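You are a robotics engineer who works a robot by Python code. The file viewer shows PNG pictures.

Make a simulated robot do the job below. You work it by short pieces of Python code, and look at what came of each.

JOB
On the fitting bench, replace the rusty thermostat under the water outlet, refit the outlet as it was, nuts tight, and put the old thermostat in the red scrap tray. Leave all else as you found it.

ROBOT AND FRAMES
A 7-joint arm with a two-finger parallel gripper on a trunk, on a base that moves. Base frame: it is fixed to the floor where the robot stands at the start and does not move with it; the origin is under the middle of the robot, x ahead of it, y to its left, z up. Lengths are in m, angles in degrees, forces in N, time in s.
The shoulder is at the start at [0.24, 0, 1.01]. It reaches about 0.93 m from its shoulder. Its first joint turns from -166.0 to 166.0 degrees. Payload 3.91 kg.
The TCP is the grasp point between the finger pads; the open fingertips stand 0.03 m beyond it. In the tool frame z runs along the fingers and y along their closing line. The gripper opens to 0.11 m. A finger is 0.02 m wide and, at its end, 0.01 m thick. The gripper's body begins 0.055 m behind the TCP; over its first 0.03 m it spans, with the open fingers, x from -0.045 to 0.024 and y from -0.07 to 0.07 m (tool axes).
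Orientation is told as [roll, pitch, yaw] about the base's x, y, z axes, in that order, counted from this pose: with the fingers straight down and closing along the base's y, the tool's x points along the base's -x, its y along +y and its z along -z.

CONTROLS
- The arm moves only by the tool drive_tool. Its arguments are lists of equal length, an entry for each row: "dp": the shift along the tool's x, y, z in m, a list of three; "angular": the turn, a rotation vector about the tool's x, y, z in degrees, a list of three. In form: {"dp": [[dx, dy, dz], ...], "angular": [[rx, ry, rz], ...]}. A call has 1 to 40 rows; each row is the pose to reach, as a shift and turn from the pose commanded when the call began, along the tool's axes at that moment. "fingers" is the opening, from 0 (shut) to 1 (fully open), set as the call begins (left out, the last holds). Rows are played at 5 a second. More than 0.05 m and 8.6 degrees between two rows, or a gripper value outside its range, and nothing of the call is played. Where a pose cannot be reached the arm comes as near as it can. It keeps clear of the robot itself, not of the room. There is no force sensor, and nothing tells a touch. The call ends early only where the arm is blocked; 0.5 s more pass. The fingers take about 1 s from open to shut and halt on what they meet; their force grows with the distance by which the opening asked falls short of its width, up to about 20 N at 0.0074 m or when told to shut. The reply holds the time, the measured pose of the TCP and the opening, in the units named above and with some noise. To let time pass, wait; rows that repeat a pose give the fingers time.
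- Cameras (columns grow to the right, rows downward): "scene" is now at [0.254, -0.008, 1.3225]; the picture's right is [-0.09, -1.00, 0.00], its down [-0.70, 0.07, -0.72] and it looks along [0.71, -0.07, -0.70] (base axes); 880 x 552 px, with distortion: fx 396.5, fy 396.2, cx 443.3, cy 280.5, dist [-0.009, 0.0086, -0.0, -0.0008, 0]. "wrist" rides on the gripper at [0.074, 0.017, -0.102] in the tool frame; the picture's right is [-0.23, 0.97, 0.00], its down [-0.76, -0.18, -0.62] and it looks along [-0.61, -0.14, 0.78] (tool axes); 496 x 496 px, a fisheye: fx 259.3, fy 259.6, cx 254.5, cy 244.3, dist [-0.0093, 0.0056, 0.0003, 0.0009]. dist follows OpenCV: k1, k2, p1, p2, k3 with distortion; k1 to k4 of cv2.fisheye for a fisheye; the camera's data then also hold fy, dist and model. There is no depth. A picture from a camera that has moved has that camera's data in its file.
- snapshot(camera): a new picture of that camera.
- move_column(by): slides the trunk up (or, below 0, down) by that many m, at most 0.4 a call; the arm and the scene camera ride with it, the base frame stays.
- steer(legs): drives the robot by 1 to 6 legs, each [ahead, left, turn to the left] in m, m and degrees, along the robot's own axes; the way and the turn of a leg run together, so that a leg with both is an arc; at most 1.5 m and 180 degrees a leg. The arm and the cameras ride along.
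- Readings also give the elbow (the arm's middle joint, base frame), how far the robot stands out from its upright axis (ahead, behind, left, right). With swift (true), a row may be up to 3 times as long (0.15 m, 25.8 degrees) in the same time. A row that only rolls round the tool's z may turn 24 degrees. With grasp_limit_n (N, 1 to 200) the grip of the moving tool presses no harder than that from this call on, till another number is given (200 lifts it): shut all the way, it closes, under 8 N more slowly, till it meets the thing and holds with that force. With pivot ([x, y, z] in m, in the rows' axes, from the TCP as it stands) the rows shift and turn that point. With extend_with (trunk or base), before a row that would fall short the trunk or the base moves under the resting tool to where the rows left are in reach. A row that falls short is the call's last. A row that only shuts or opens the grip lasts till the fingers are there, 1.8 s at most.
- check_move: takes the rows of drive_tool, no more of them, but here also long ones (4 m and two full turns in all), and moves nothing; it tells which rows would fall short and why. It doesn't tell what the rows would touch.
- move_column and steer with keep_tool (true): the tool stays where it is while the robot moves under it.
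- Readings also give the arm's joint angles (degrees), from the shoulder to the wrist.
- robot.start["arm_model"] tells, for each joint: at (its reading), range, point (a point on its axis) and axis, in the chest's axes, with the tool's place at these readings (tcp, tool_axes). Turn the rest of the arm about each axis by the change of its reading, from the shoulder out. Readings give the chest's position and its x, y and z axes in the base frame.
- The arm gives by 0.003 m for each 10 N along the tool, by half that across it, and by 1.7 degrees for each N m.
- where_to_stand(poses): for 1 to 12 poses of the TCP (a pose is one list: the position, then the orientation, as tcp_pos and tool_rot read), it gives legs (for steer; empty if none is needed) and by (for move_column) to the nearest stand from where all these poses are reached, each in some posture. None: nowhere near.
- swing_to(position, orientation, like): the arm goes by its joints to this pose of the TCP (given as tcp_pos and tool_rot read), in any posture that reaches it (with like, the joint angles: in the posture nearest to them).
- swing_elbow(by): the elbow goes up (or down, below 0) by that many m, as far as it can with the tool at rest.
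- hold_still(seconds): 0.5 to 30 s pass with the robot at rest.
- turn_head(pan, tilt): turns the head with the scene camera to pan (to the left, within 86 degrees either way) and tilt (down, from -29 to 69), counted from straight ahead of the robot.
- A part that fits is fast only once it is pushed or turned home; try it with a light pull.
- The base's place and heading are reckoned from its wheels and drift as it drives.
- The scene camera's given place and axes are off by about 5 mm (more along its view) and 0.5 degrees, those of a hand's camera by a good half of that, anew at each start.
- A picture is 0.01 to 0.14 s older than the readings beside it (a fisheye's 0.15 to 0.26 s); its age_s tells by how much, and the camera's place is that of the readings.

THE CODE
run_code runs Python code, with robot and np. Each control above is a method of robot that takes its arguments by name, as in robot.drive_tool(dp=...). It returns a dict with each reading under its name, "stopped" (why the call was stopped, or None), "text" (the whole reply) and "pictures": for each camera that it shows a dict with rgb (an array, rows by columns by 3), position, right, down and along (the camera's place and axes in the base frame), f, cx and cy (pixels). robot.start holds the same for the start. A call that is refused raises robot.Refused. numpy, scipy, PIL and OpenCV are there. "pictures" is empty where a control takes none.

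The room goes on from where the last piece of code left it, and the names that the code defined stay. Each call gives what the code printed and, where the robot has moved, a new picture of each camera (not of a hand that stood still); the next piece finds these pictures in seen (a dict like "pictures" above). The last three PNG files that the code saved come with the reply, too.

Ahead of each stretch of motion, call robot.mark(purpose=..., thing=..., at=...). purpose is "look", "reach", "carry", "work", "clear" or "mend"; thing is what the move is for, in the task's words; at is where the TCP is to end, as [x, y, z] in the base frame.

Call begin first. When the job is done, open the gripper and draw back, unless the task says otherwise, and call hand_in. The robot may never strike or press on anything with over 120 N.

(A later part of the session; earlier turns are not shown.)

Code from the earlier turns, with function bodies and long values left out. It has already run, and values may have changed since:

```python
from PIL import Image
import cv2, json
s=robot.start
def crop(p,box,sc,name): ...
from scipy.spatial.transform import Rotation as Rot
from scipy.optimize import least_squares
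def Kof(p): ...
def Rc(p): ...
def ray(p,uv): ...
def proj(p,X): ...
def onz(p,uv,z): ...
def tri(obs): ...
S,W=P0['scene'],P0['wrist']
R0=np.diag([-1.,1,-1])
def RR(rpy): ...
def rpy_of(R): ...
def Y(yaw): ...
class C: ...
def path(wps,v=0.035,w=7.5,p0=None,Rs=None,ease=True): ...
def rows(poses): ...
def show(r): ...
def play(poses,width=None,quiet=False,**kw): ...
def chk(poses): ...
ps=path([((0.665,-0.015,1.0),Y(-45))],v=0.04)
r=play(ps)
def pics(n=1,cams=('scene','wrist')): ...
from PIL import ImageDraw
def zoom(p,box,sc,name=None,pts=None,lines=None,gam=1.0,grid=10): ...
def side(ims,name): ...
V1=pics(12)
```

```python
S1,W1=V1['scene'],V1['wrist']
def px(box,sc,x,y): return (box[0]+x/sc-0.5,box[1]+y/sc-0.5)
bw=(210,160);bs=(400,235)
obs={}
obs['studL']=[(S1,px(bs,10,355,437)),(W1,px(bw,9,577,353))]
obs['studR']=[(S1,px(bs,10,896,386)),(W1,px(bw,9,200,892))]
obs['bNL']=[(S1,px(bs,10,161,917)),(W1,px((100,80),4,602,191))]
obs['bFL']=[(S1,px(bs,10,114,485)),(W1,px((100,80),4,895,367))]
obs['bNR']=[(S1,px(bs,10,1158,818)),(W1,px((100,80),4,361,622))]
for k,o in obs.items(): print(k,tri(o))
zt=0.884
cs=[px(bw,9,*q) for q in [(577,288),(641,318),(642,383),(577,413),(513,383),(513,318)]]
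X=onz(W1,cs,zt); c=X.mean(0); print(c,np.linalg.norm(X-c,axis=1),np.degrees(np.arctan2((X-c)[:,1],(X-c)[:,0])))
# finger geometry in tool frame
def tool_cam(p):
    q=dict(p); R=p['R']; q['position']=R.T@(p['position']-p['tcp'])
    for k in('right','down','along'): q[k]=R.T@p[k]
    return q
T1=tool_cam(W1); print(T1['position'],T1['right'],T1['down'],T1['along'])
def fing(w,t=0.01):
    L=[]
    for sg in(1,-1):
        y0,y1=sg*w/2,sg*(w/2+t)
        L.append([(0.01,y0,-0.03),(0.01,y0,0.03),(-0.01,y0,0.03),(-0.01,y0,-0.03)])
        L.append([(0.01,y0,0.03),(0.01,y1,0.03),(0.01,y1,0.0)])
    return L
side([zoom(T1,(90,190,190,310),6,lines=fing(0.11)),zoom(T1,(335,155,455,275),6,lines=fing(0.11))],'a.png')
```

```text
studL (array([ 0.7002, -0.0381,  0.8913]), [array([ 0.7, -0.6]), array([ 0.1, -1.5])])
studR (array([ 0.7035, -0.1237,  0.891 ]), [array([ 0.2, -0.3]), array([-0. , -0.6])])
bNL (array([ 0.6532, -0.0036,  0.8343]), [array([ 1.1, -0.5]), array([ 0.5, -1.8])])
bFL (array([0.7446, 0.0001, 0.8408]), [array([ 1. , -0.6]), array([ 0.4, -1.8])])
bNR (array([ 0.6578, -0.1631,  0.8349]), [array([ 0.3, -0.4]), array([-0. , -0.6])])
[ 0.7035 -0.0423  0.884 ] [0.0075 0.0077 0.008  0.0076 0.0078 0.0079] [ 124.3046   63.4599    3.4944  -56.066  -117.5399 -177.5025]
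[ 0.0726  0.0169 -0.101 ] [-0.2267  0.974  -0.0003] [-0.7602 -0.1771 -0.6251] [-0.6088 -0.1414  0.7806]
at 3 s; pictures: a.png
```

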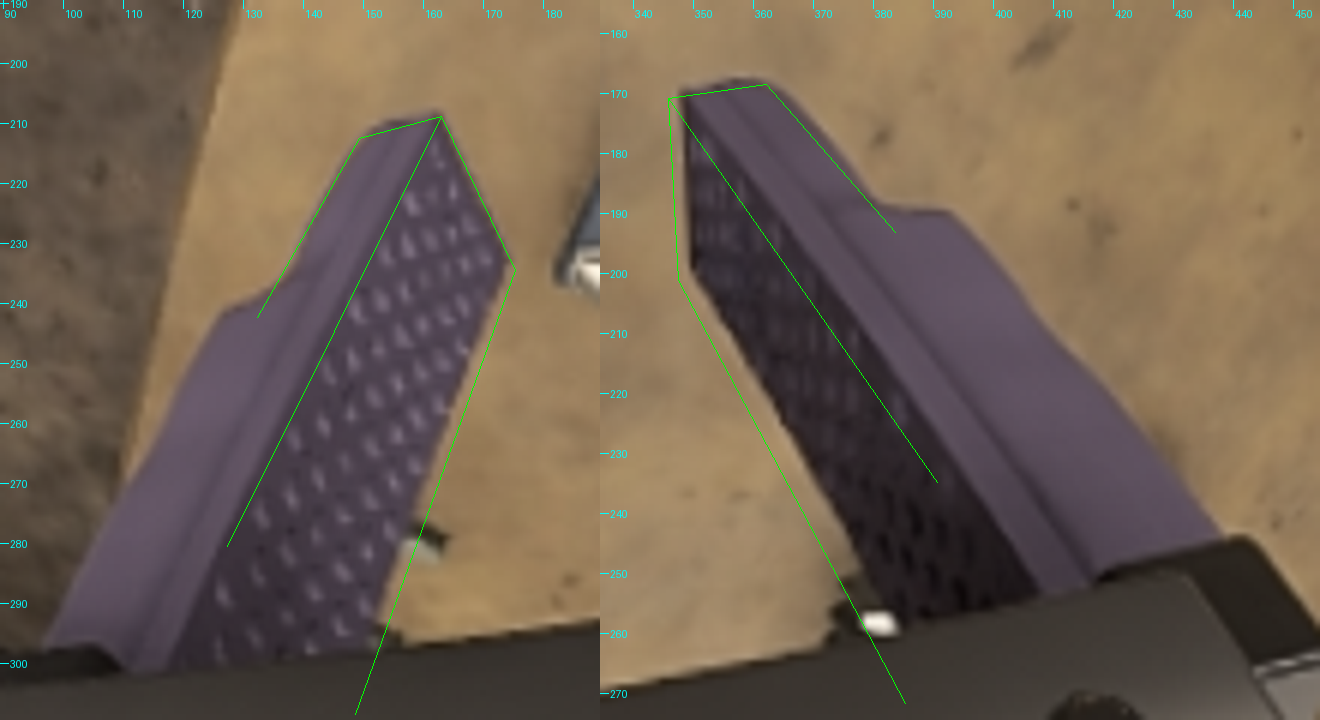

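```python
L=[robot.snapshot(camera='wrist') for i in range(6)]
print(L[0]['text'],L[0]['taken'])
print(np.array([l['pictures']['wrist']['position'] for l in L]))
print(np.array([l['pictures']['wrist']['along'] for l in L]))
print(r['pictures']['wrist']['position'] if r['pictures'] else None, r['tcp_pos'])
def circ(c,rad,n=48,R=np.eye(3),a0=0):
    t=np.radians(a0)+np.linspace(0,2*np.pi,n+1); return np.array(c)+np.c_[rad*np.cos(t),rad*np.sin(t),0*t]@R.T
sL,sR=tri(obs['studL'])[0],tri(obs['studR'])[0]; ctr=(sL+sR)/2
zf=0.8815
def dome(ctr,zf,rad=0.0265,h=0.02):
    L=[circ((ctr[0],ctr[1],zf),rad)]
    for a in(0,20,40,60): L.append(circ((ctr[0],ctr[1],zf+h+rad*np.sin(np.radians(a))),rad*np.cos(np.radians(a))))
    return L
print('spout top',tri([(S,(458.5,236.5)),(W1,(302,268))]))
zoom(W1,(210,160,320,290),8,'a.png',gam=0.7,lines=dome(ctr,zf))
zoom(S,(410,225,530,320),10,'b.png',gam=0.7,lines=dome(ctr,zf))
for yaw in(-116,-120):
    chk(path([((0.70,-0.038,0.95),Y(-90)),((0.70,-0.038,0.912),Y(yaw))]))
```

```text
taken 
[[0.6256 0.0483 1.101 ]
 [0.6256 0.0483 1.101 ]
 [0.6256 0.0483 1.101 ]
 [0.6256 0.0483 1.101 ]
 [0.6256 0.0483 1.101 ]
 [0.6256 0.0483 1.101 ]]
[[ 0.3305 -0.5305 -0.7806]
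 [ 0.3305 -0.5305 -0.7806]
 [ 0.3305 -0.5305 -0.7806]
 [ 0.3305 -0.5305 -0.7806]
 [ 0.3305 -0.5305 -0.7806]
 [ 0.3305 -0.5305 -0.7806]]
None [0.6636, -0.0164, 0.9988]
spout top (array([ 0.7616, -0.0795,  0.919 ]), [array([-1. ,  1.9]), array([0.5, 3.4])])
every row is in reach
every row is in reach
at 3 s; pictures: scene, wrist, a.png, b.png
```

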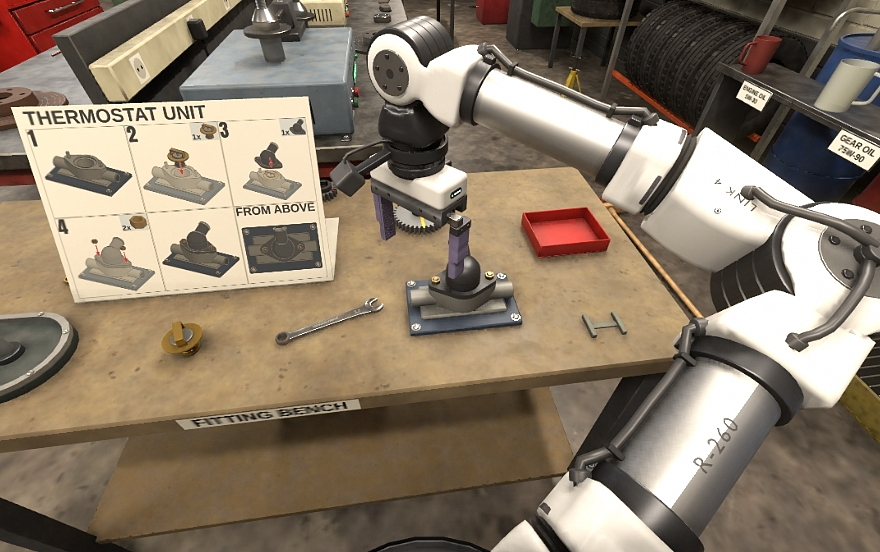

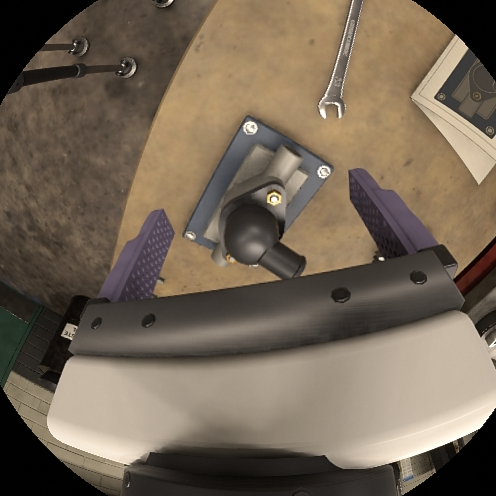

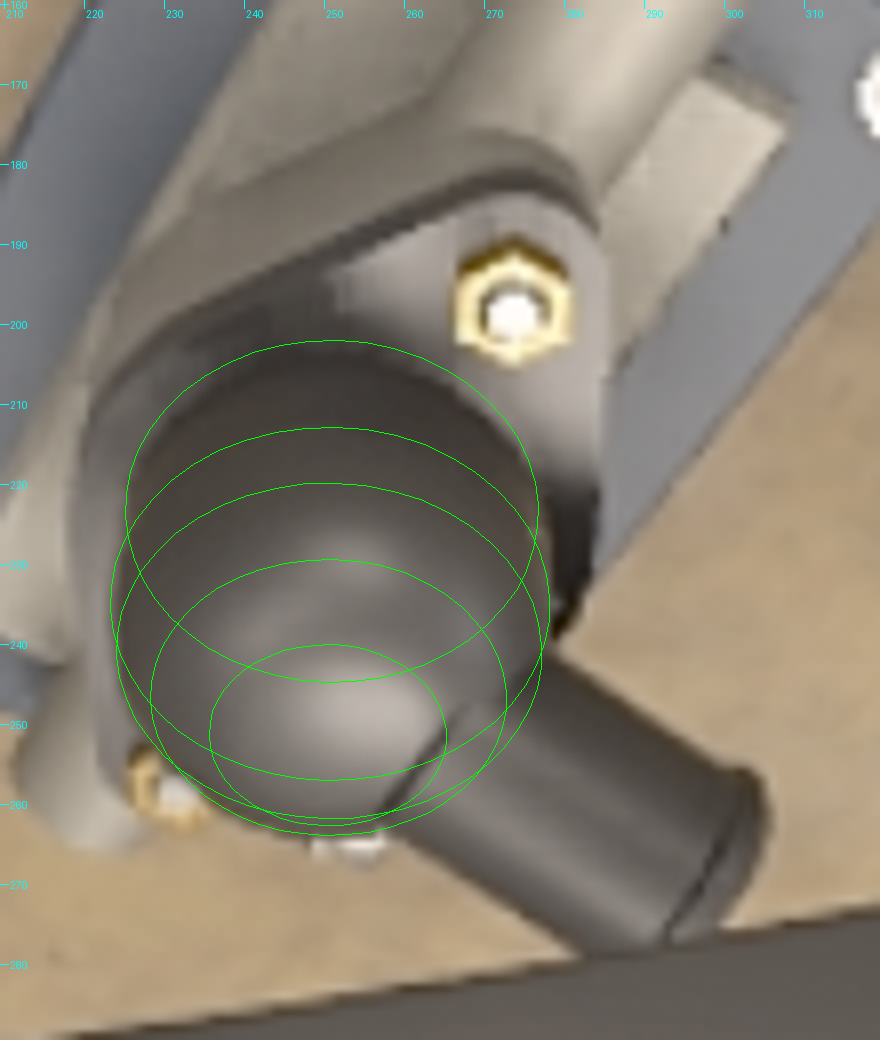

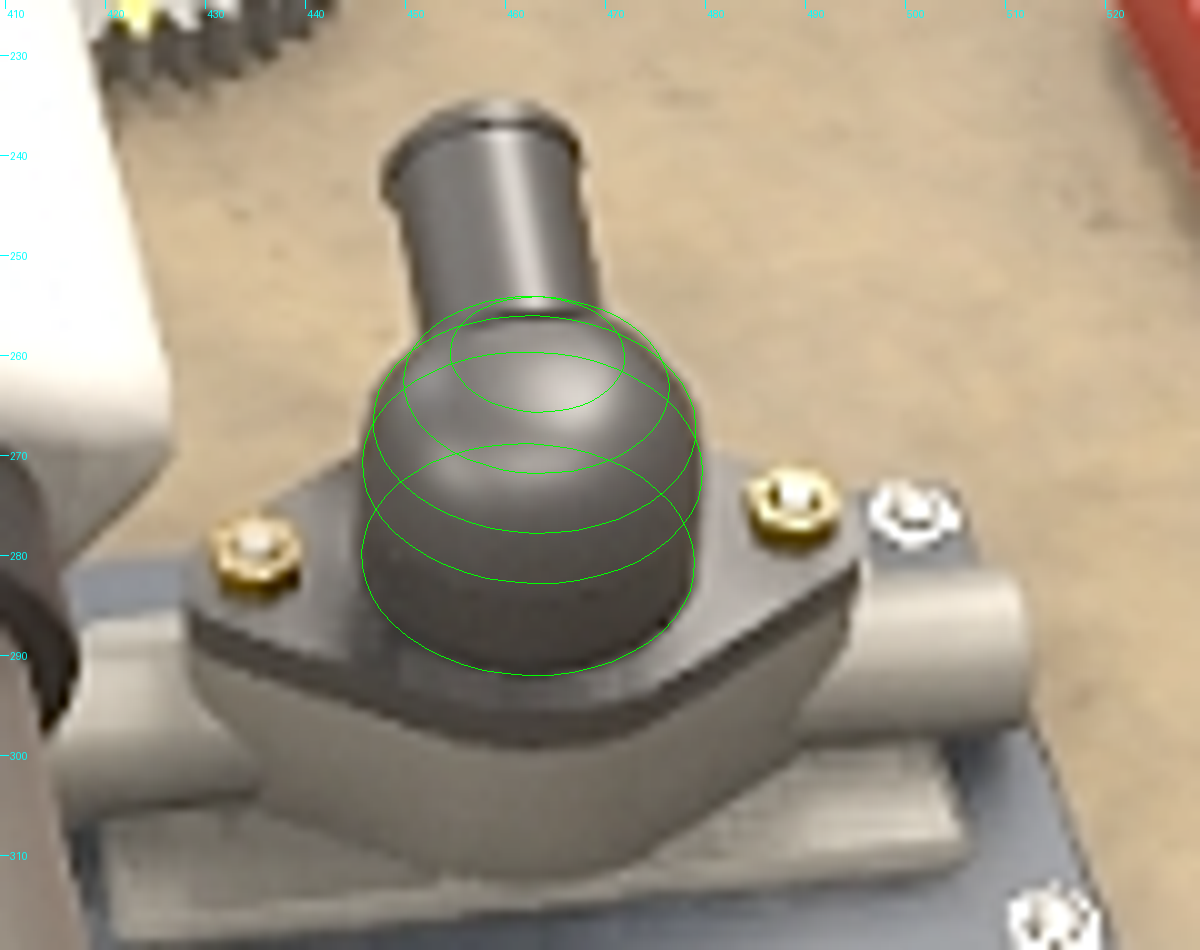

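```python
robot.mark(purpose='reach',thing='left nut of the water outlet',at=[0.70,-0.034,0.955])
r=play(path([((0.70,-0.034,0.955),Y(-90))]),width=0.022)
V2=pics(10); W2=V2['wrist']; S2=V2['scene']
T2=tool_cam(W2); print(T2['position'],T2['right'],T2['down'],T2['along'])
zoom(W2,(150,60,360,290),5,'a.png',gam=0.8)
zoom(S2,(380,200,540,340),7,'b.png')
```

```text
t 4.3 tcp [0.7008, -0.033, 0.9523] [0.1, -0.2, -90.1] w 0.0219 q [60.6, 108.6, -81.1, 107.0, 110.2, -92.8, 138.4] stop None | err mm [ 0.8  1.  -2.7] rot [-0.2 -0.1 -0.1]
[ 0.0742  0.0182 -0.0999] [-0.2294  0.9734 -0.0014] [-0.7588 -0.1797 -0.6262] [-0.6097 -0.1426  0.7797]
at 4 s; pictures: scene, wrist, a.png, b.png
```

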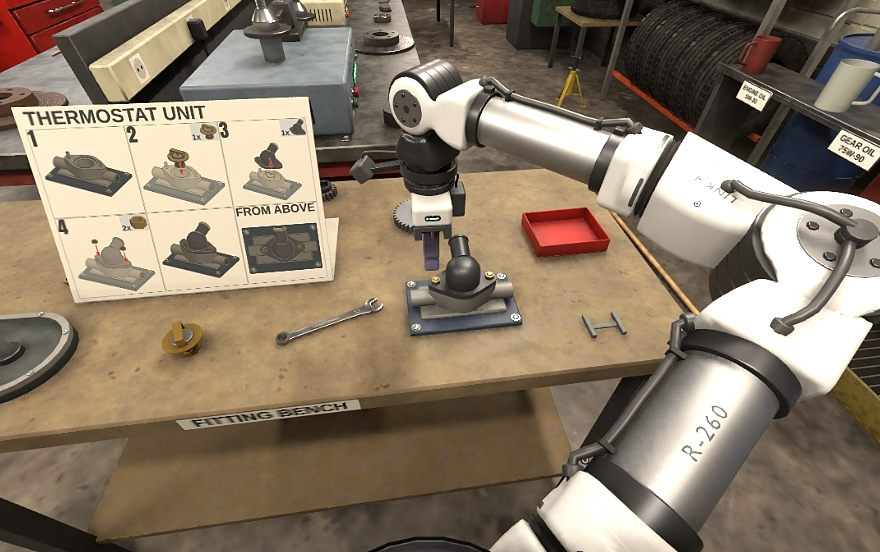

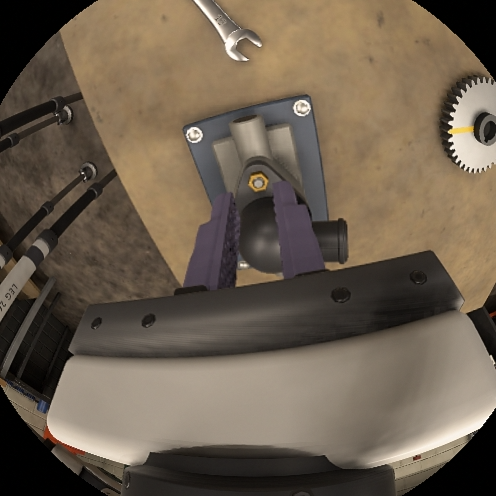

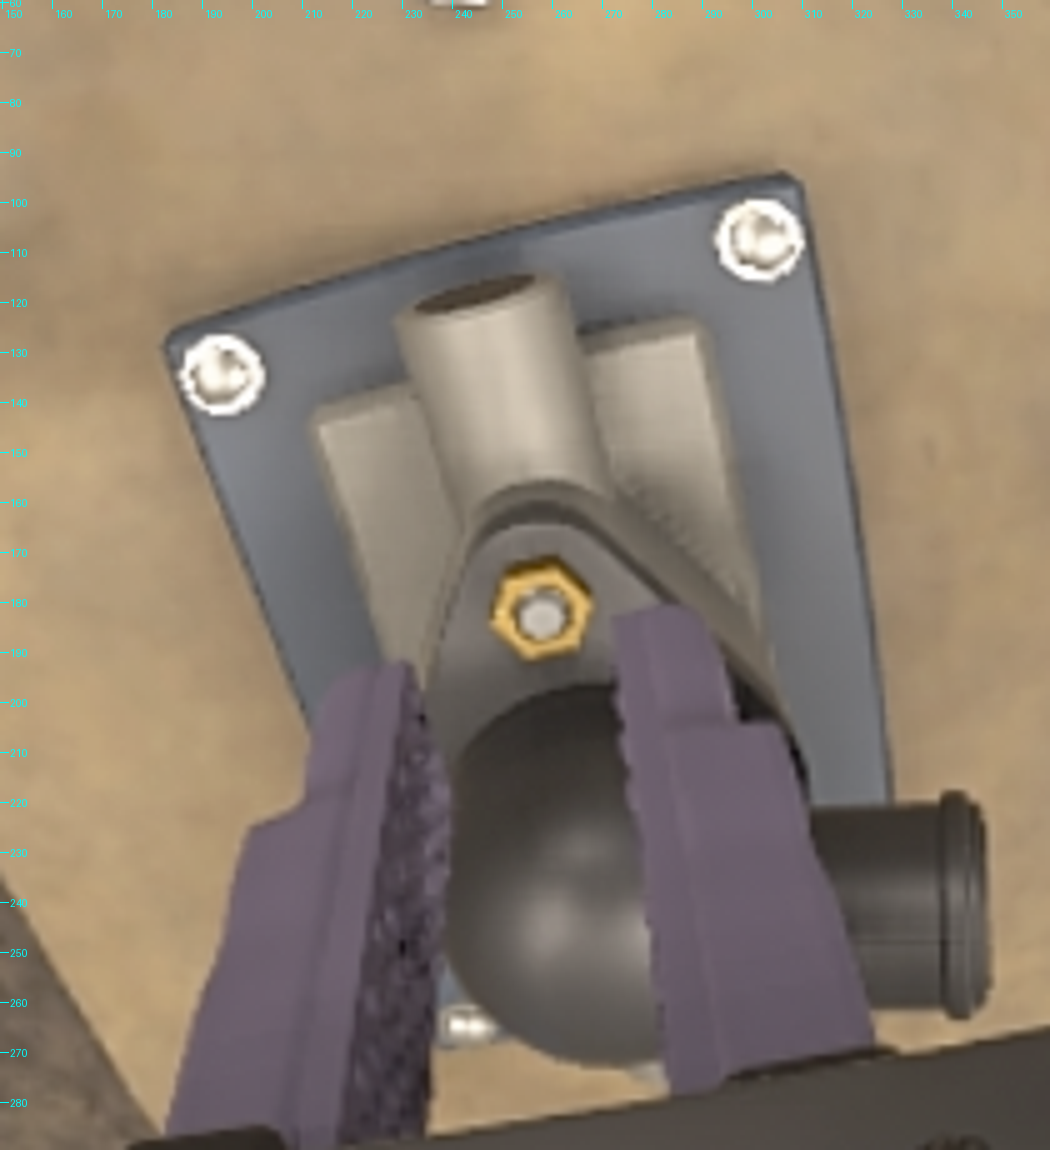

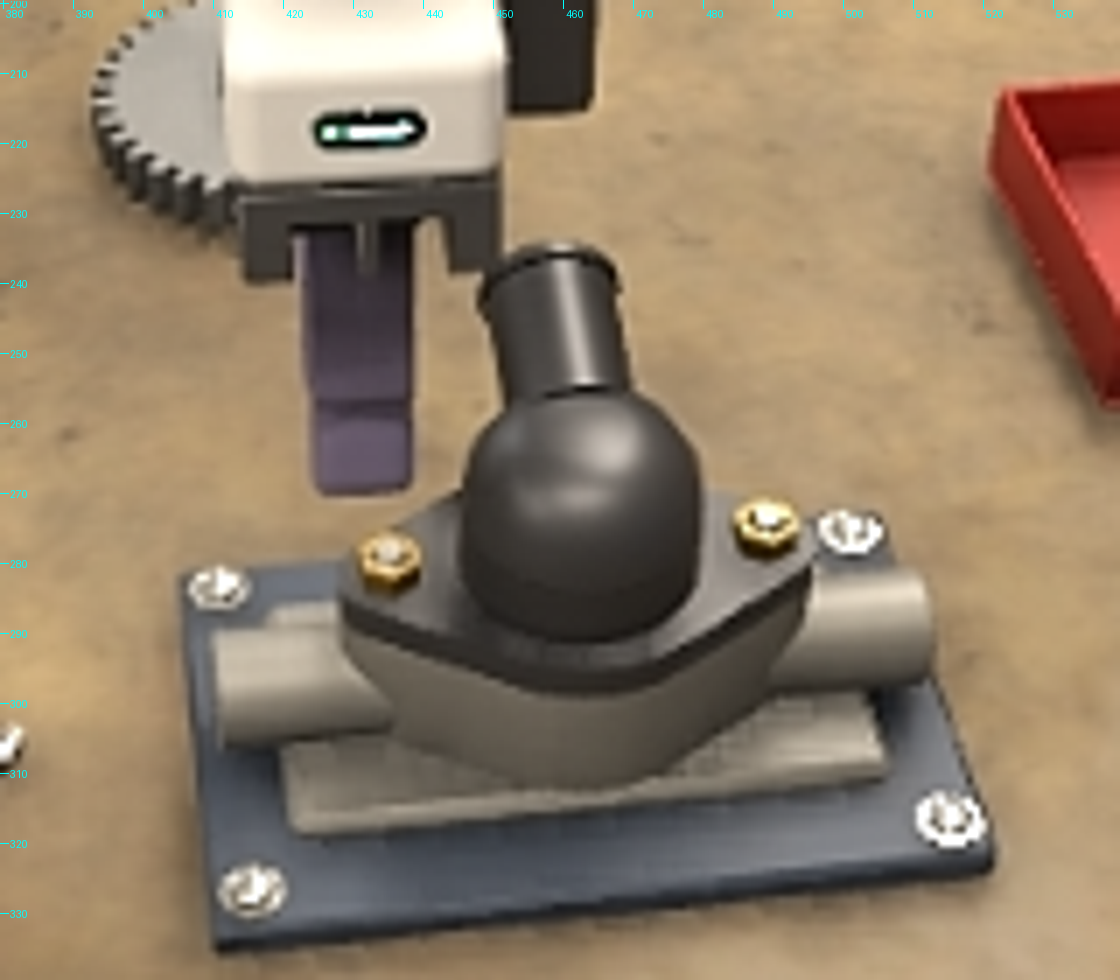

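```python
W0=dict(W); W0['tcp']=np.array(s['tcp_pos']); W0['R']=RR([0,0,0])
# nominal hand-eye
def orth(M): u,_,vt=np.linalg.svd(M); return u@vt
Rn=orth(np.mean([Rc(tool_cam(v)) for v in (W1,W2,W0)],0)); tn=np.array([0.074,0.017,-0.102])
print(Rn.T)
def tool_pose(p):
    R=orth(Rc(p))@Rn.T; return p['position']-R@tn,R
for v in(W0,W1,W2): t,R=tool_pose(v); print(t,rpy_of(R))
side([zoom(W2,(240,165,280,200),14),zoom(W2,(215,10,275,70),8)],'a.png')
side([zoom(W1,(310,90,355,125),12),zoom(S2,(355,290,395,320),14)],'b.png')
def ortho(p,z,xr,yr,res=0.0005):
    xs=np.arange(xr[1],xr[0],-res); ys=np.arange(yr[1],yr[0],-res)
    Xg,Yg=np.meshgrid(xs,ys,indexing='ij'); uv=proj(p,np.c_[Xg.ravel(),Yg.ravel(),np.full(Xg.size,z)]).astype(np.float32)
    return cv2.remap(p['rgb'],uv[:,0].reshape(Xg.shape),uv[:,1].reshape(Xg.shape),cv2.INTER_CUBIC)
side([Image.fromarray(ortho(v,0.825,(0.54,1.02),(-0.15,0.18),0.0006)) for v in(W1,W2,S2)],'c.png')
```

```text
[[-0.2273  0.9738 -0.0002]
 [-0.7602 -0.1775 -0.625 ]
 [-0.6087 -0.1419  0.7806]]
[0.4489 0.3291 1.0646] [-0.0474  0.106   0.0919]
[ 0.666 -0.016  0.999] [  0.0032  -0.0071 -44.9664]
[ 0.7011 -0.0339  0.953 ] [  0.0444  -0.0988 -90.1256]
at 4 s; pictures: a.png, b.png, c.png
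```

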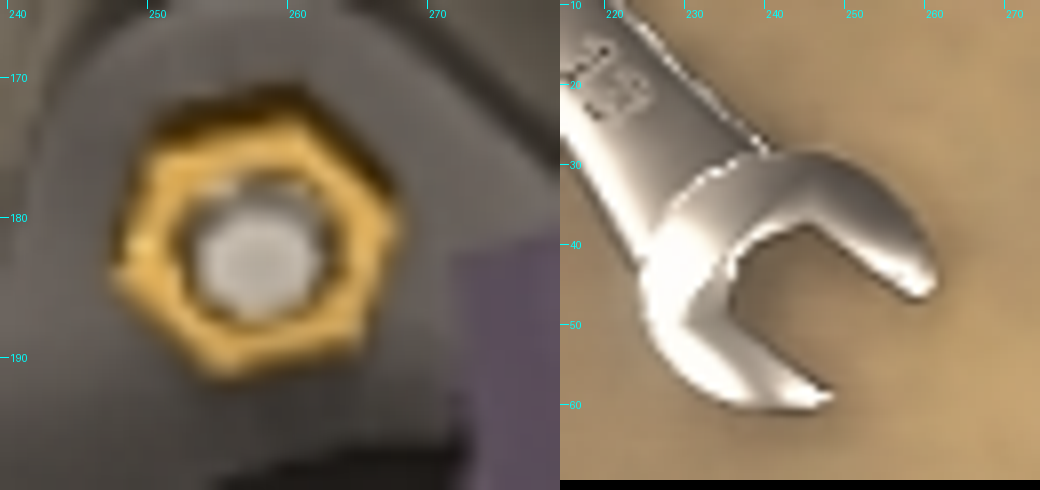

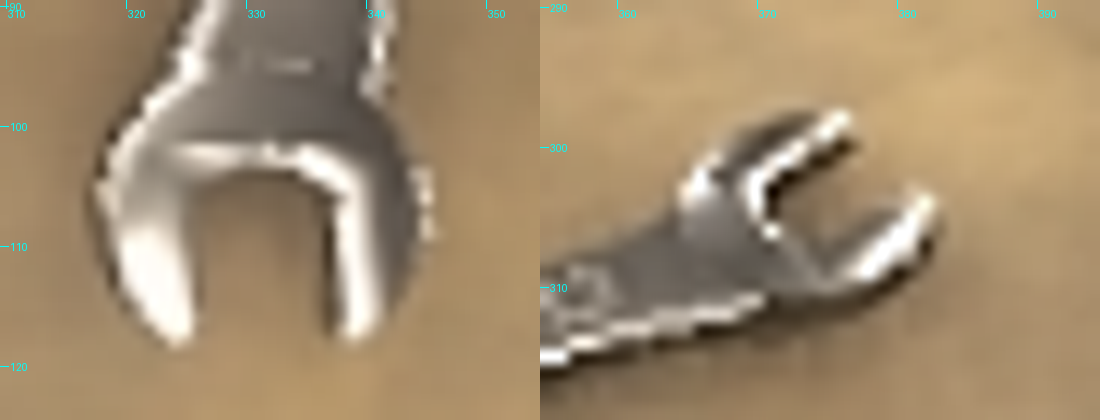

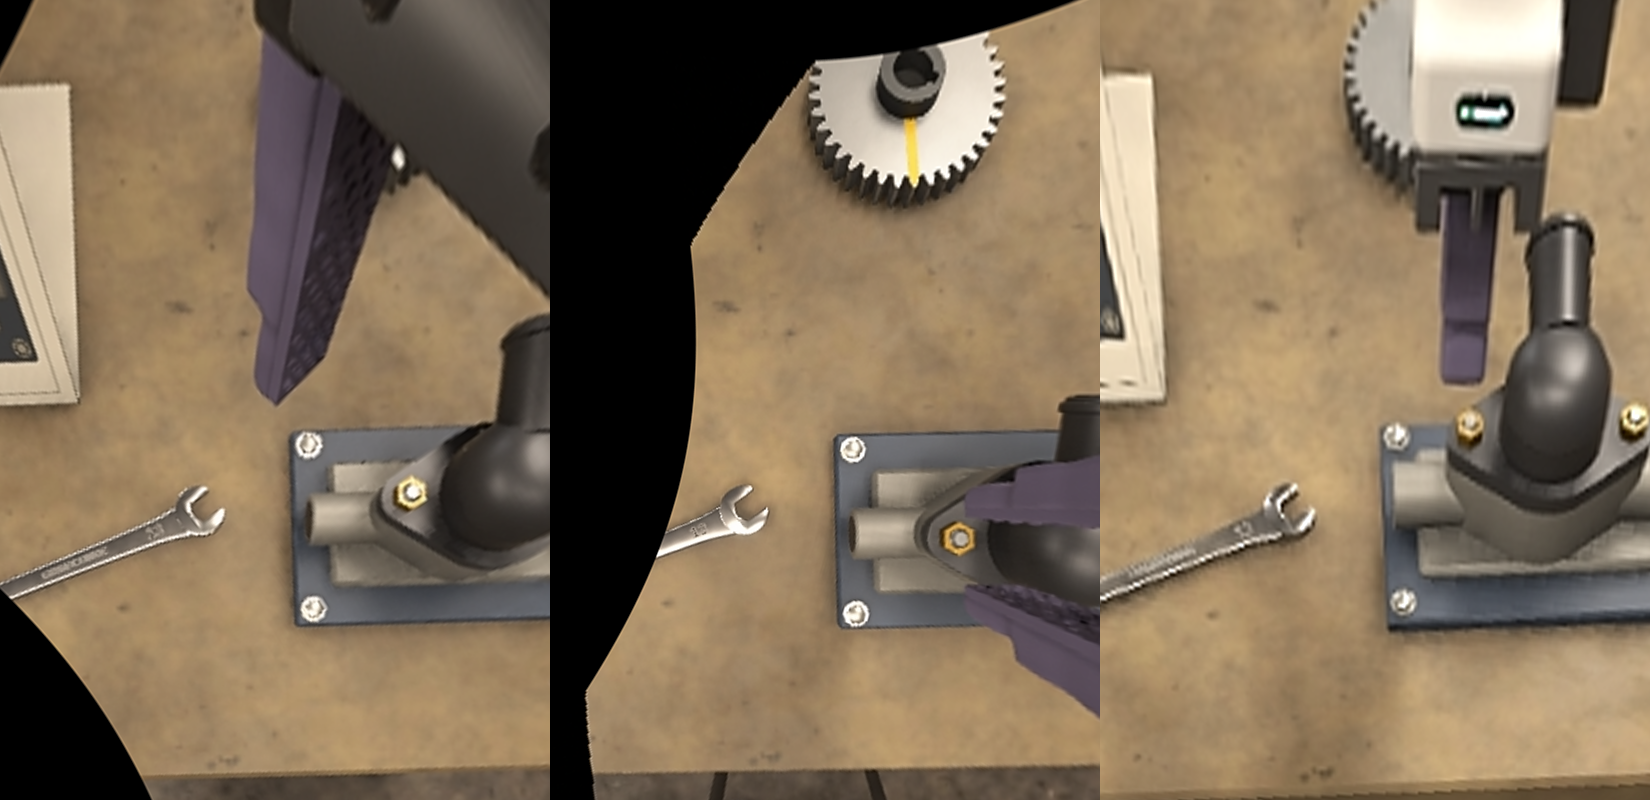

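```python
from scipy import ndimage as ndi
XR,YR,RES=(0.53,1.05),(-0.45,0.55),0.001
def benchmask(o):
    h=cv2.cvtColor(cv2.GaussianBlur(o,(0,0),1.0),cv2.COLOR_RGB2HSV).astype(int)
    m=(h[...,0]>=12)&(h[...,0]<=23)&(h[...,1]>55)&(h[...,1]<150)&(h[...,2]>85)&(h[...,2]<215)
    m=ndi.binary_closing(m,iterations=2)
    return ndi.binary_erosion(m,iterations=5)
def hp(o):
    g=o.astype(np.float32).mean(2); return cv2.GaussianBlur(g,(0,0),1.3)-cv2.GaussianBlur(g,(0,0),6)
def bench_matches(views,z=0.825,half=16,srch=10,step=22,thr=0.75):
    O={k:ortho(v,z,XR,YR,RES) for k,v in views.items()}; H={k:hp(o) for k,o in O.items()}; M={k:ndi.minimum_filter(benchmask(o).astype(np.uint8),2*half+1)>0 for k,o in O.items()}
    out=[]; n0,n1=list(H.values())[0].shape; m=half+srch
    w=lambda i,j:np.array([XR[1]-i*RES,YR[1]-j*RES,z])
    for i in range(m,n0-m,step):
        for j in range(m,n1-m,step):
            ks=[k for k in views if M[k][i,j]]
            if len(ks)<2: continue
            ks.sort(key=lambda k:np.linalg.norm(views[k]['position']-w(i,j))/views[k]['f'])
            T=H[ks[0]][i-half:i+half+1,j-half:j+half+1]; ob={ks[0]:proj(views[ks[0]],w(i,j))}
            for k in ks[1:]:
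                c=cv2.matchTemplate(H[k][i-m:i+m+1,j-m:j+m+1],T,cv2.TM_CCOEFF_NORMED); a,b=np.unravel_index(c.argmax(),c.shape)
                if c[a,b]<thr or a in(0,2*srch) or b in(0,2*srch): continue
                da=0.5*(c[a-1,b]-c[a+1,b])/(c[a-1,b]-2*c[a,b]+c[a+1,b]); db=0.5*(c[a,b-1]-c[a,b+1])/(c[a,b-1]-2*c[a,b]+c[a,b+1])
                ob[k]=proj(views[k],w(i+a+da-srch,j+b+db-srch))
            if len(ob)>1: out.append(ob)
    return out
views={'S':S2,'W0':W0,'W1':W1,'W2':W2}
BM=bench_matches(views); from collections import Counter
print(len(BM),Counter(tuple(sorted(o)) for o in BM))
PT={'studL':{'S':px(bs,10,355,437),'W1':px(bw,9,577,353),'W2':px((240,165),14,256,258)},
    'studR':{'S':px(bs,10,896,386),'W1':px(bw,9,200,892)},
    'nutL':{'W1':px(bw,9,577,350),'W2':px((240,165),14,256,250)},
    'bNL':{'S':px(bs,10,161,919),'W1':px((100,80),4,602,191),'W2':px((150,60),5,222,374)},
    'bFL':{'S':px(bs,10,114,487),'W1':px((100,80),4,895,367),'W2':px((150,60),5,760,240)},
    'bNR':{'S':px(bs,10,1158,820),'W1':px((100,80),4,361,622)}}
# finger observations: (width, side, edge sign, is_tip, px)
FO=[(0.11,-1,1,1,(162.8,208.0)),(0.11,-1,-1,1,(174.3,233.8)),(0.11,1,1,1,(348.0,169.5)),(0.11,1,-1,1,(349.7,199.2)),
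    (0.11,-1,1,0,(116.2,301.2)),(0.11,1,1,0,(407.8,253.7)),(0.11,-1,-1,0,(151.5,293.2)),(0.11,1,-1,0,(384,257.8)),
    (0.0219,-1,1,1,(231.5,191.9)),(0.0219,1,1,1,(272.1,183.1)),(0.0219,-1,1,0,(219.9,287.5)),(0.0219,1,1,0,(283.1,278.5))]
def setcam(p,t,R):
    q=dict(p); q['position']=t; q['right'],q['down'],q['along']=R[:,0],R[:,1],R[:,2]; return q
def rv(x): return Rot.from_rotvec(x).as_matrix()
def corr_w(p,he,d=np.zeros(6)):
    t,R=tool_pose(p); t=t+d[:3]; R=rv(d[3:])@R
    return setcam(p,t+R@(tn+he[:3]),R@rv(he[3:])@Rn)
def corr_s(p,se):
    R=orth(Rc(p)); return setcam(p,p['position']+R@se[:3],R@rv(se[3:]))
def tcam(he): return setcam(W1,tn+he[:3],rv(he[3:])@Rn)
def BA(views,BM,PT,FO,x0=None,fw=0.8):
    wk=[k for k in views if k[0]=='W']
    def unpack(x):
        he,se,zb,fg=x[:6],x[6:12],x[12],x[13:17]
        cams={k:corr_w(views[k],he,x[17+6*i:23+6*i]) for i,k in enumerate(wk)}
        for k in views:
            if k[0]=='S': cams[k]=corr_s(views[k],se)
        return he,se,zb,fg,cams
    idx={k:[i for i,o in enumerate(BM) if k in o] for k in views}; UV={k:np.array([BM[i][k] for i in idx[k]]) for k in views}
    def res(x,det=False):
        he,se,zb,fg,cams=unpack(x); R=[he[:3]/0.002,he[3:]/0.004,se[:3]/0.005,se[3:]/0.008,(fg-np.array([0.01,0,0.03,0]))/np.array([0.0005,0.0007,0.0005,0.0005])]
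        for i in range(len(wk)): d=x[17+6*i:23+6*i]; R+=[d[:3]/0.0004,d[3:]/0.0012]
        acc=np.zeros((len(BM),3)); ws=np.zeros(len(BM)); G={}
        for k in views:
            if not idx[k]: continue
            g=onz(cams[k],UV[k],zb); w=(cams[k]['f']/np.linalg.norm(g-cams[k]['position'],axis=1))**2; acc[idx[k]]+=g*w[:,None]; ws[idx[k]]+=w
        Xb=acc/ws[:,None]; rb=[]
        for k in views:
            if idx[k]: rb.append((proj(cams[k],Xb[idx[k]])-UV[k]).ravel()/0.4)
        R+=rb; P={}
        for n,o in PT.items():
            X,_=tri([(cams[k],uv) for k,uv in o.items()]); e=np.ravel([proj(cams[k],X)-uv for k,uv in o.items()]); P[n]=(X,e); R.append(e/0.35)
        tc=tcam(he); fe=[]
        for w,sg,es,tip,uv in FO:
            y=sg*(w/2+fg[1])
            if tip: e=proj(tc,(es*fg[0],y,fg[2]))-uv
            else:
                a,b=proj(tc,[(es*(fg[0]+fg[3]),y,-0.02),(es*(fg[0]+fg[3]),y,-0.04)]); t=(b-a)/np.linalg.norm(b-a); dd=np.array(uv)-a; e=np.array([t[0]*dd[1]-t[1]*dd[0]])
            fe.append(e); R.append(e/fw)
        if det: return P,np.concatenate(fe),np.concatenate(rb)*0.4
        return np.concatenate(R)
    x=np.zeros(17+6*len(wk)); x[12]=0.825; x[13:17]=[0.01,0,0.03,0]
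    o=least_squares(res,x,loss='soft_l1',x_scale=1e-3,max_nfev=40); x=o.x
    he,se,zb,fg,cams=unpack(x); P,fe,rb=res(x,True)
    sd=np.sqrt(np.diag(np.linalg.inv(o.jac.T@o.jac)))
    print('he mm',he[:3]*1e3,'deg',np.degrees(he[3:]),'sd',sd[:3]*1e3,np.degrees(sd[3:6])); print('se',se[:3]*1e3,np.degrees(se[3:])); print('zb',zb,sd[12],'fg',fg*1e3)
    for i,k in enumerate(wk): print(k,np.round(x[17+6*i:20+6*i]*1e3,2),np.round(np.degrees(x[20+6*i:23+6*i]),2))
    for n,(X,e) in P.items(): print(n,X,np.round(e,1))
    print('finger res',np.round(fe,1),'bench rms',np.sqrt(np.mean(rb**2)))
    return he,se,zb,cams,{n:v[0] for n,v in P.items()}
he,se,zb,cams,PP=BA(views,BM,PT,FO)
```

```text
168 Counter({('S', 'W0'): 59, ('S', 'W1'): 37, ('S', 'W2'): 28, ('W1', 'W2'): 16, ('S', 'W1', 'W2'): 13, ('S', 'W0', 'W1', 'W2'): 7, ('W0', 'W1'): 5, ('S', 'W0', 'W1'): 3})
he mm [-3.1762 -1.4394  1.4678] deg [-0.1437  0.2293 -0.2166] sd [0.4947 0.3213 0.9698] [0.0663 0.1043 0.1559]
se [-0.9311 -0.9595  5.8802] [-0.4257  0.5546 -0.1271]
zb 0.8157234826090114 0.001240417895623711 fg [ 9.6858  0.3591 29.9131 -0.2098]
W0 [ 0.09 -0.    0.15] [ 0.02 -0.07 -0.36]
W1 [-1.82  1.3  -0.35] [0.12 0.34 0.02]
W2 [ 0.4  -1.37  0.14] [-0.03  0.01  0.65]
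studL [ 0.702  -0.0424  0.8828] [-0.   0.   0.   0.1 -0.1 -0. ]
studR [ 0.7051 -0.1289  0.8833] [-0.1  0.1  0.   0.2]
nutL [ 0.7021 -0.0425  0.8818] [-0.  0. -0. -0.]
bNL [ 0.6527 -0.0069  0.8279] [-0.2  0.1 -0.   0.3  0.   0.2]
bFL [ 0.749  -0.0038  0.828 ] [-0.1  0.2  0.2  0.3 -0.2  0.2]
bNR [ 0.658  -0.168   0.8277] [-0.2  0.2  0.   0.3]
finger res [-0.3  0.1  0.1 -0.6  0.3  0.4 -0.1  0.3  0.8 -0.   0.2 -0.8  0.3 -0.6
 -0.7  0.  -2.2  0.4] bench rms 0.10859309536299748
at 4 s; pictures: none, as the robot has not moved
```

```python
import inspect
SP,SR=0.001,0.005
def BA(views,BM,PT,FO,fw=0.8,verbose=True):
    wk=[k for k in views if k[0]=='W']
    def unpack(x):
        he,se,zb,fg=x[:6],x[6:12],x[12],x[13:17]
        cams={k:corr_w(views[k],he,x[17+6*i:23+6*i]) for i,k in enumerate(wk)}
        for k in views:
            if k[0]=='S': cams[k]=corr_s(views[k],se)
        return he,se,zb,fg,cams
    idx={k:[i for i,o in enumerate(BM) if k in o] for k in views}; UV={k:np.array([BM[i][k] for i in idx[k]]) for k in views}
    def res(x,det=False):
        he,se,zb,fg,cams=unpack(x); R=[he[:3]/0.002,he[3:]/0.004,se[:3]/0.005,se[3:]/0.008,(fg-np.array([0.01,0,0.03,0]))/np.array([0.0005,0.0007,0.0005,0.0005])]
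        for i in range(len(wk)): d=x[17+6*i:23+6*i]; R+=[d[:3]/SP,d[3:]/SR]
        acc=np.zeros((len(BM),3)); ws=np.zeros(len(BM))
        for k in views:
            if not idx[k]: continue
            g=onz(cams[k],UV[k],zb); w=(cams[k]['f']/np.linalg.norm(g-cams[k]['position'],axis=1))**2; acc[idx[k]]+=g*w[:,None]; ws[idx[k]]+=w
        Xb=acc/ws[:,None]; rb=[]
        for k in views:
            if idx[k]: rb.append((proj(cams[k],Xb[idx[k]])-UV[k]).ravel()/0.25)
        R+=rb; P={}
        for n,o in PT.items():
            X,_=tri([(cams[k],uv) for k,uv in o.items()]); e=np.ravel([proj(cams[k],X)-uv for k,uv in o.items()]); P[n]=(X,e); R.append(e/0.35)
        tc=tcam(he); fe=[]
        for w,sg,es,tip,uv in FO:
            y=sg*(w/2+fg[1])
            if tip: e=proj(tc,(es*fg[0],y,fg[2]))-uv
            else:
                a,b=proj(tc,[(es*(fg[0]+fg[3]),y,-0.02),(es*(fg[0]+fg[3]),y,-0.04)]); t=(b-a)/np.linalg.norm(b-a); dd=np.array(uv)-a; e=np.array([t[0]*dd[1]-t[1]*dd[0]])
            fe.append(e); R.append(e/fw)
        if det: return P,np.concatenate(fe),np.concatenate(rb)*0.25
        return np.concatenate(R)
    x=np.zeros(17+6*len(wk)); x[12]=0.816; x[13:17]=[0.01,0,0.03,0]
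    o=least_squares(res,x,loss='huber',f_scale=2.5,x_scale=1e-3,max_nfev=40); x=o.x
    he,se,zb,fg,cams=unpack(x); P,fe,rb=res(x,True)
    sd=np.sqrt(np.diag(np.linalg.inv(o.jac.T@o.jac)))
    print('he mm',he[:3]*1e3,'deg',np.degrees(he[3:]),'sd',sd[:3]*1e3,np.degrees(sd[3:6])); print('se',se[:3]*1e3,np.degrees(se[3:])); print('zb',zb,sd[12],'fg',fg*1e3)
    for i,k in enumerate(wk): print(k,np.round(x[17+6*i:20+6*i]*1e3,2),np.round(np.degrees(x[20+6*i:23+6*i]),2))
    for n,(X,e) in P.items(): print(n,X,np.round(e,1))
    print('finger res',np.round(fe,1),'bench rms',np.sqrt(np.mean(rb**2)))
    return he,se,zb,cams,{n:v[0] for n,v in P.items()}
def true_tool(cam,he):
    R=Rc(cam)@(rv(he[3:])@Rn).T; return cam['position']-R@(tn+he[:3]),R
he,se,zb,cams,PP=BA(views,BM,PT,FO)
for k in('W0','W1','W2'): t,R=true_tool(cams[k],he); print(k,t,rpy_of(R))
print('nut in tool',R.T@(PP['nutL']-t))
cs2=[px((240,165),14,*q) for q in [(303,116),(405,222),(362,350),(217,385),(108,282),(150,150)]]
X=onz(cams['W2'],cs2,PP['nutL'][2]); c=X.mean(0); print(c,np.linalg.norm(X-c,axis=1),np.degrees(np.arctan2((X-c)[:,1],(X-c)[:,0])))
```

```text
he mm [-3.2982 -1.4925  1.8013] deg [-0.1257  0.204  -0.1782] sd [0.4076 0.2942 0.8158] [0.1071 0.1305 0.1292]
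se [-0.6146 -1.4155  6.7774] [-0.4654  0.531  -0.0537]
zb 0.8156361856688267 0.001284275541553784 fg [ 9.6697  0.2178 29.8532 -0.2667]
W0 [0.12 0.09 0.35] [ 0.1  -0.15 -0.38]
W1 [-1.41  1.09 -0.36] [0.28 0.41 0.01]
W2 [ 1.05 -1.18  0.16] [-0.05  0.11  0.63]
studL [ 0.7024 -0.0425  0.8825] [-0.   0.1  0.1  0.1 -0.1  0.1]
studR [ 0.7052 -0.1289  0.8831] [-0.1  0.2  0.   0.3]
nutL [ 0.7024 -0.0427  0.8812] [ 0.  -0.   0.   0.1]
bNL [ 0.653  -0.0069  0.8278] [-0.3  0.1  0.   0.3  0.   0.2]
bFL [ 0.7492 -0.0039  0.8278] [-0.1  0.2  0.2  0.3 -0.2  0.2]
bNR [ 0.6581 -0.1679  0.8274] [-0.2  0.2  0.   0.4]
finger res [-0.2  0.1  0.3 -0.6  0.4  0.3  0.1  0.3  1.1  0.1  0.3 -0.5  0.6 -0.6
 -0.7  0.  -1.5  0.3] bench rms 0.1030264490520647
W0 [0.4491 0.3292 1.0649] [ 0.0534 -0.0488 -0.2914]
W1 [ 0.6646 -0.0149  0.9986] [ -0.0902   0.4786 -44.9588]
W2 [ 0.7022 -0.0351  0.9532] [ -0.07    -0.1475 -89.4939]
nut in tool [-0.0074  0.0003  0.072 ]
[ 0.7025 -0.0428  0.8812] [0.008  0.0078 0.008  0.0081 0.008  0.008 ] [  61.212     0.5558  -58.3802 -117.4447 -179.8685  121.1569]
at 4 s; pictures: none, as the robot has not moved
```

```python
OFF=0.0035
def gpose(c,yaw,z,off=OFF):
    R=Y(yaw); return (np.array([c[0],c[1],z])+R@np.array([off,0,0]),R)
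cL=np.array([0.7010,-0.0422])
tp=gpose(cL,-118.8,0.921)
robot.mark(purpose='reach',thing='left nut of the water outlet',at=tp[0].tolist())
r=play(path([tp+(0.012,)]))
V3=pics(10); W3=V3['wrist']; S3=V3['scene']
def tview(p):  # calibrated wrist view in tool frame
    q=tcam(he); q['rgb']=p['rgb']; return q
def hexl(c,rad,a0,z): return circ((c[0],c[1],z),rad,6,a0=a0)
zoom(tview(W3),(200,140,310,250),9,'a.png',gam=0.8,lines=fing(0.022))
zoom(S3,(400,230,500,320),10,'b.png')
t,R=tool_pose(W3); print(t,rpy_of(R))
```

```text
t 5.5 tcp [0.7017, -0.0393, 0.92] [-0.2, 0.0, -118.6] w 0.0219 q [61.4, 109.0, -86.3, 108.6, 109.2, -87.4, 166.1] stop None | err mm [-1.  -0.2 -1. ] rot [0.1 0.2 0.2]
[ 0.7019 -0.039   0.9199] [  -0.0718    0.0764 -118.6751]
at 5 s; pictures: scene, wrist, a.png, b.png
```

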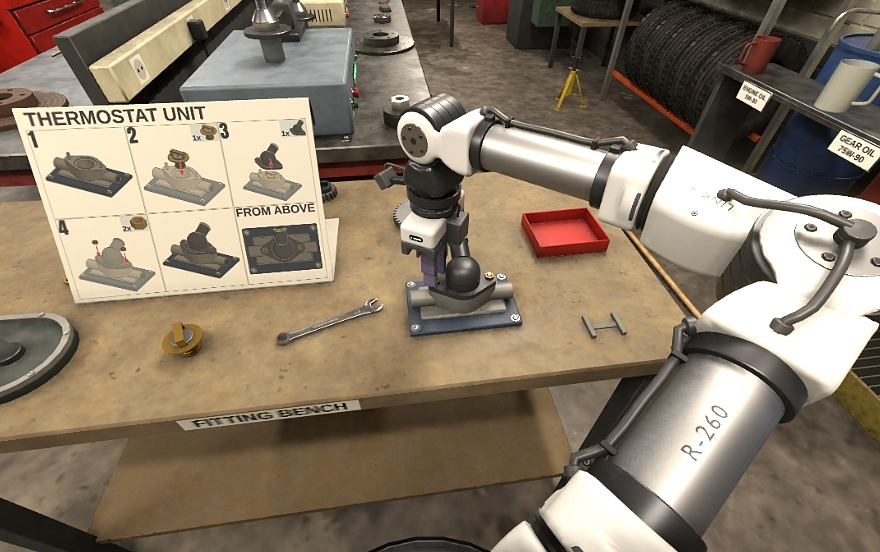

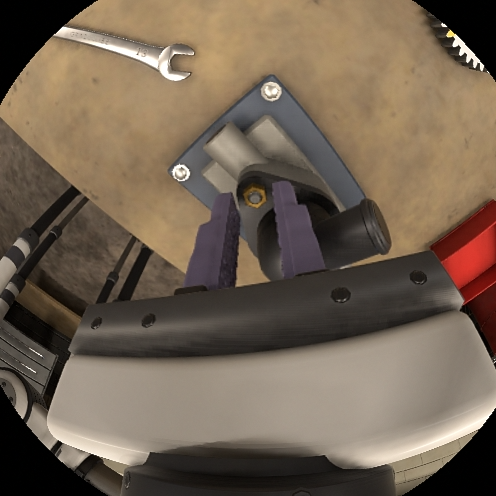

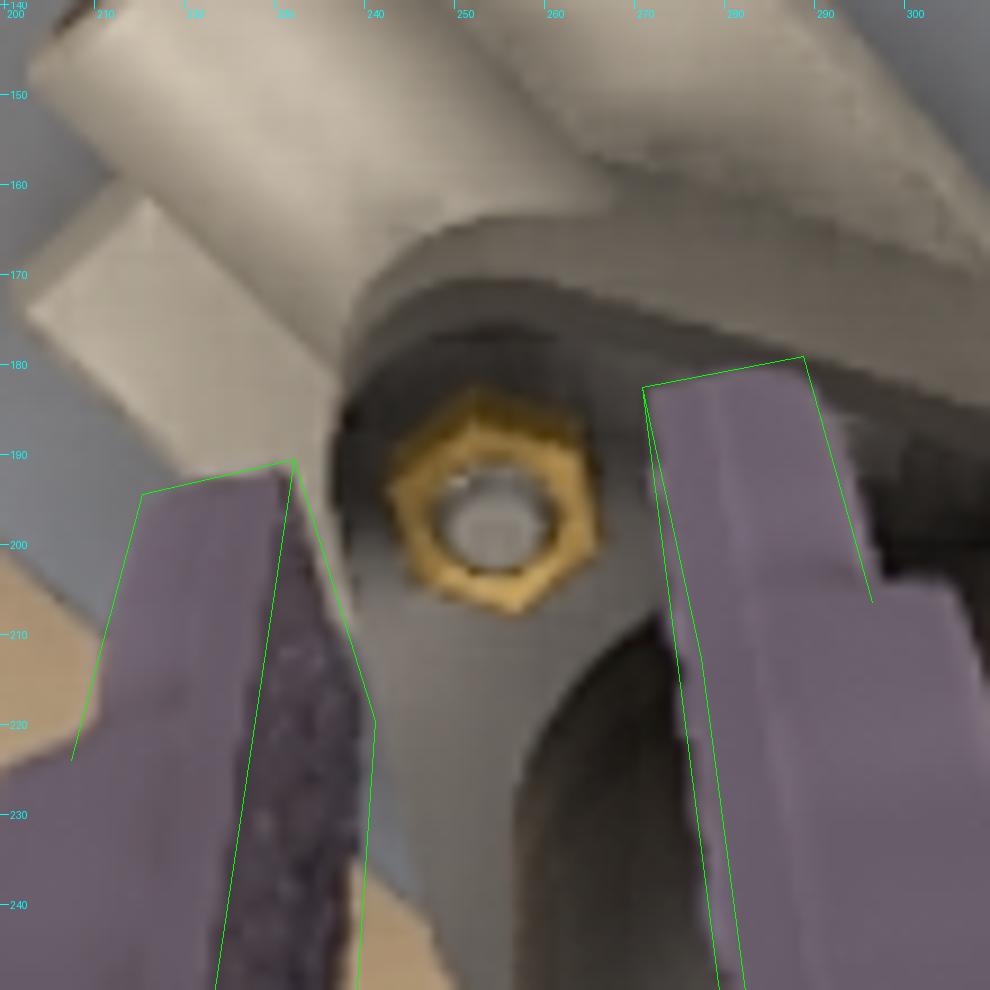

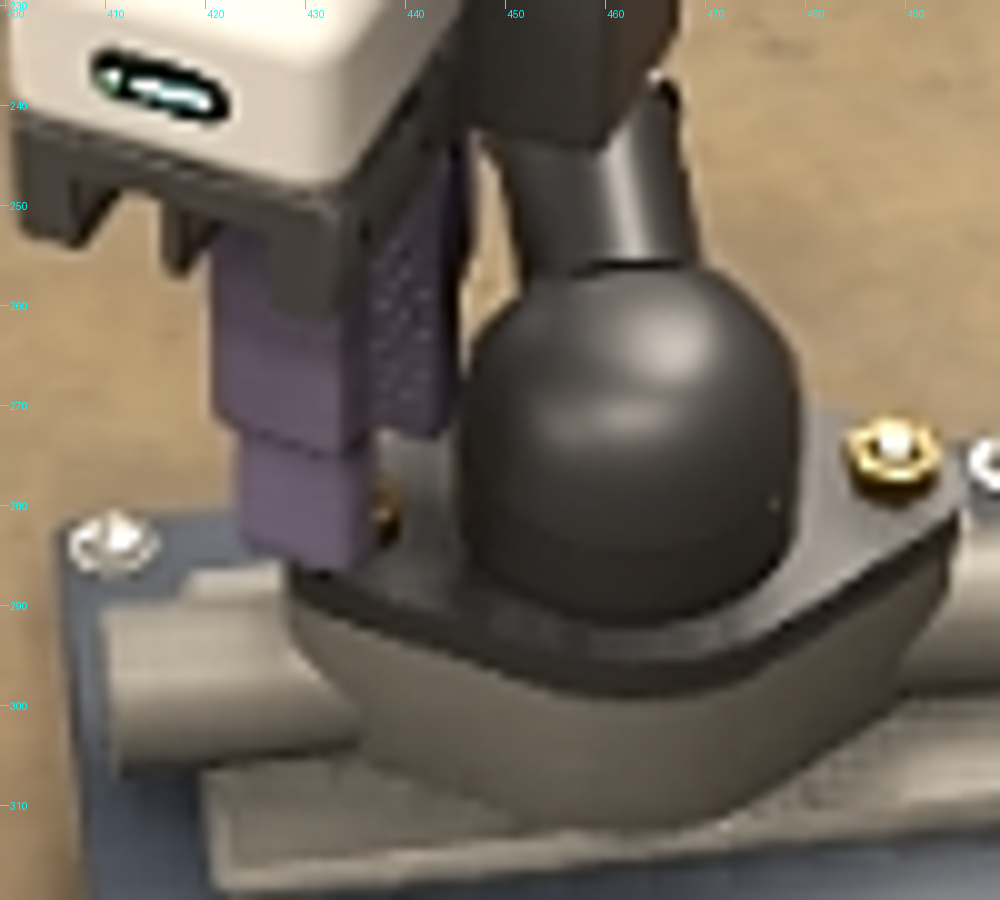

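```python
views['W3']=W3
side([zoom(W3,(165,158,197,188),12),zoom(W3,(255,75,287,107),12)],'a.png')
def blob(p,uv,rad=12,thr=None):
    x,y=int(round(uv[0])),int(round(uv[1])); a=p['rgb'][y-rad:y+rad+1,x-rad:x+rad+1].astype(float)
    m=(a[...,0]>(thr or 165)); m=ndi.binary_fill_holes(ndi.binary_closing(m,iterations=1)); lab,n=ndi.label(m); m=lab==lab[rad,rad]
    cy,cx=ndi.center_of_mass(m); return (x-rad+cx,y-rad+cy)
print(blob(W3,(181,172),12),blob(W3,(271.5,91),14),blob(W2,(193.9,134.3),12),PT['bNL']['W2'])
PT['studL']['W3']=px((200,140),9,493,529); 
cs3=[px((200,140),9,*q) for q in [(477,419),(581,450),(603,550),(519,615),(412,588),(387,490)]]
PT['nutL']['W3']=tuple(np.mean(cs3,0))
PT['bNL']['W3']=blob(W3,(181,172),12); PT['bFL']['W3']=blob(W3,(271.5,91),14)
BM=bench_matches({k:(cams[k] if k in cams else corr_w(views[k],he)) for k in views},z=zb,srch=6,step=20)
print(len(BM))
he,se,zb,cams,PP=BA(views,BM,PT,FO)
for k in('W1','W2','W3'): t,R=true_tool(cams[k],he); print(k,t,rpy_of(R),(t-views[k]['tcp'])*1e3)
print('nut in tool',R.T@(PP['nutL']-t))
X=onz(cams['W3'],cs3,PP['nutL'][2]); c=X.mean(0); print(c,np.linalg.norm(X-c,axis=1),np.degrees(np.arctan2((X-c)[:,1],(X-c)[:,0])))
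n=PP['nutL']; ctr=(PP['studL']+PP['studR'])/2
zoom(cams['W3'],(220,160,310,260),10,'b.png',gam=0.6,lines=[hexl(n,0.0076,1,n[2]),hexl(n,0.0076,1,n[2]-0.0065),circ((ctr[0],ctr[1],n[2]-0.0065),0.0265),circ((n[0],n[1],n[2]-0.0065),0.012)])
```

```text
(np.float64(180.6113537117904), np.float64(172.41048034934497)) (np.float64(270.8092105263158), np.float64(90.92434210526315)) (np.float64(194.02450980392157), np.float64(134.48529411764707)) (193.9, 134.3)
234
he mm [-3.1735 -1.602   1.6375] deg [-0.1424  0.2007 -0.2613] sd [0.3947 0.2849 0.802 ] [0.1006 0.1205 0.1279]
se [-1.9387 -0.544   7.1546] [-0.4363  0.5808  0.0033]
zb 0.8160914334022292 0.0011263426721872898 fg [ 9.6835  0.2579 29.8552 -0.2617]
W0 [ 0.37  0.37 -0.25] [ 0.08 -0.18 -0.53]
W1 [-2.1   1.68 -0.92] [ 0.26  0.39 -0.12]
W2 [ 0.01 -0.74 -0.13] [-0.02  0.09  0.49]
W3 [ 1.49 -1.36  1.49] [0.01 0.   1.91]
studL [ 0.7014 -0.0417  0.8828] [-0.   0.1  0.1  0.1 -0.1 -0.   0.   0. ]
studR [ 0.7042 -0.1278  0.8832] [-0.1  0.2  0.   0.3]
nutL [ 0.7015 -0.0419  0.8813] [-0.  -0.   0.1 -0.1  0.   0.2]
bNL [ 0.6523 -0.0062  0.828 ] [-0.2  0.1  0.   0.3  0.1  0.1 -0.1  0.1]
bFL [ 0.7484 -0.0032  0.828 ] [-0.1  0.2  0.3  0.3 -0.1  0.1 -0.1  0.1]
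bNR [ 0.6572 -0.1667  0.8276] [-0.2  0.2  0.   0.4]
finger res [-0.2 -0.   0.3 -0.6  0.4  0.5 -0.   0.4  1.1 -0.1  0.3 -0.7  0.6 -0.6
 -0.7  0.1 -1.6  0.5] bench rms 0.09169287793071887
W1 [ 0.6639 -0.0144  0.9981] [ -0.0904   0.4555 -45.0833] [-1.1454  0.6492 -1.9097]
W2 [ 0.7011 -0.0347  0.9529] [ -0.0502  -0.1168 -89.6384] [ 1.124  -0.6753 -2.1144]
W3 [ 0.7034 -0.0404  0.9214] [  -0.0783    0.0789 -116.7653] [ 0.7364 -1.2172  0.4088]
nut in tool [-0.0023 -0.0009  0.0401]
[ 0.7016 -0.0419  0.8813] [0.0077 0.0077 0.0077 0.0077 0.0079 0.0077] [  59.9914    3.6541  -57.4264 -117.8571 -177.1118  123.0425]
at 5 s; pictures: a.png, b.png
```

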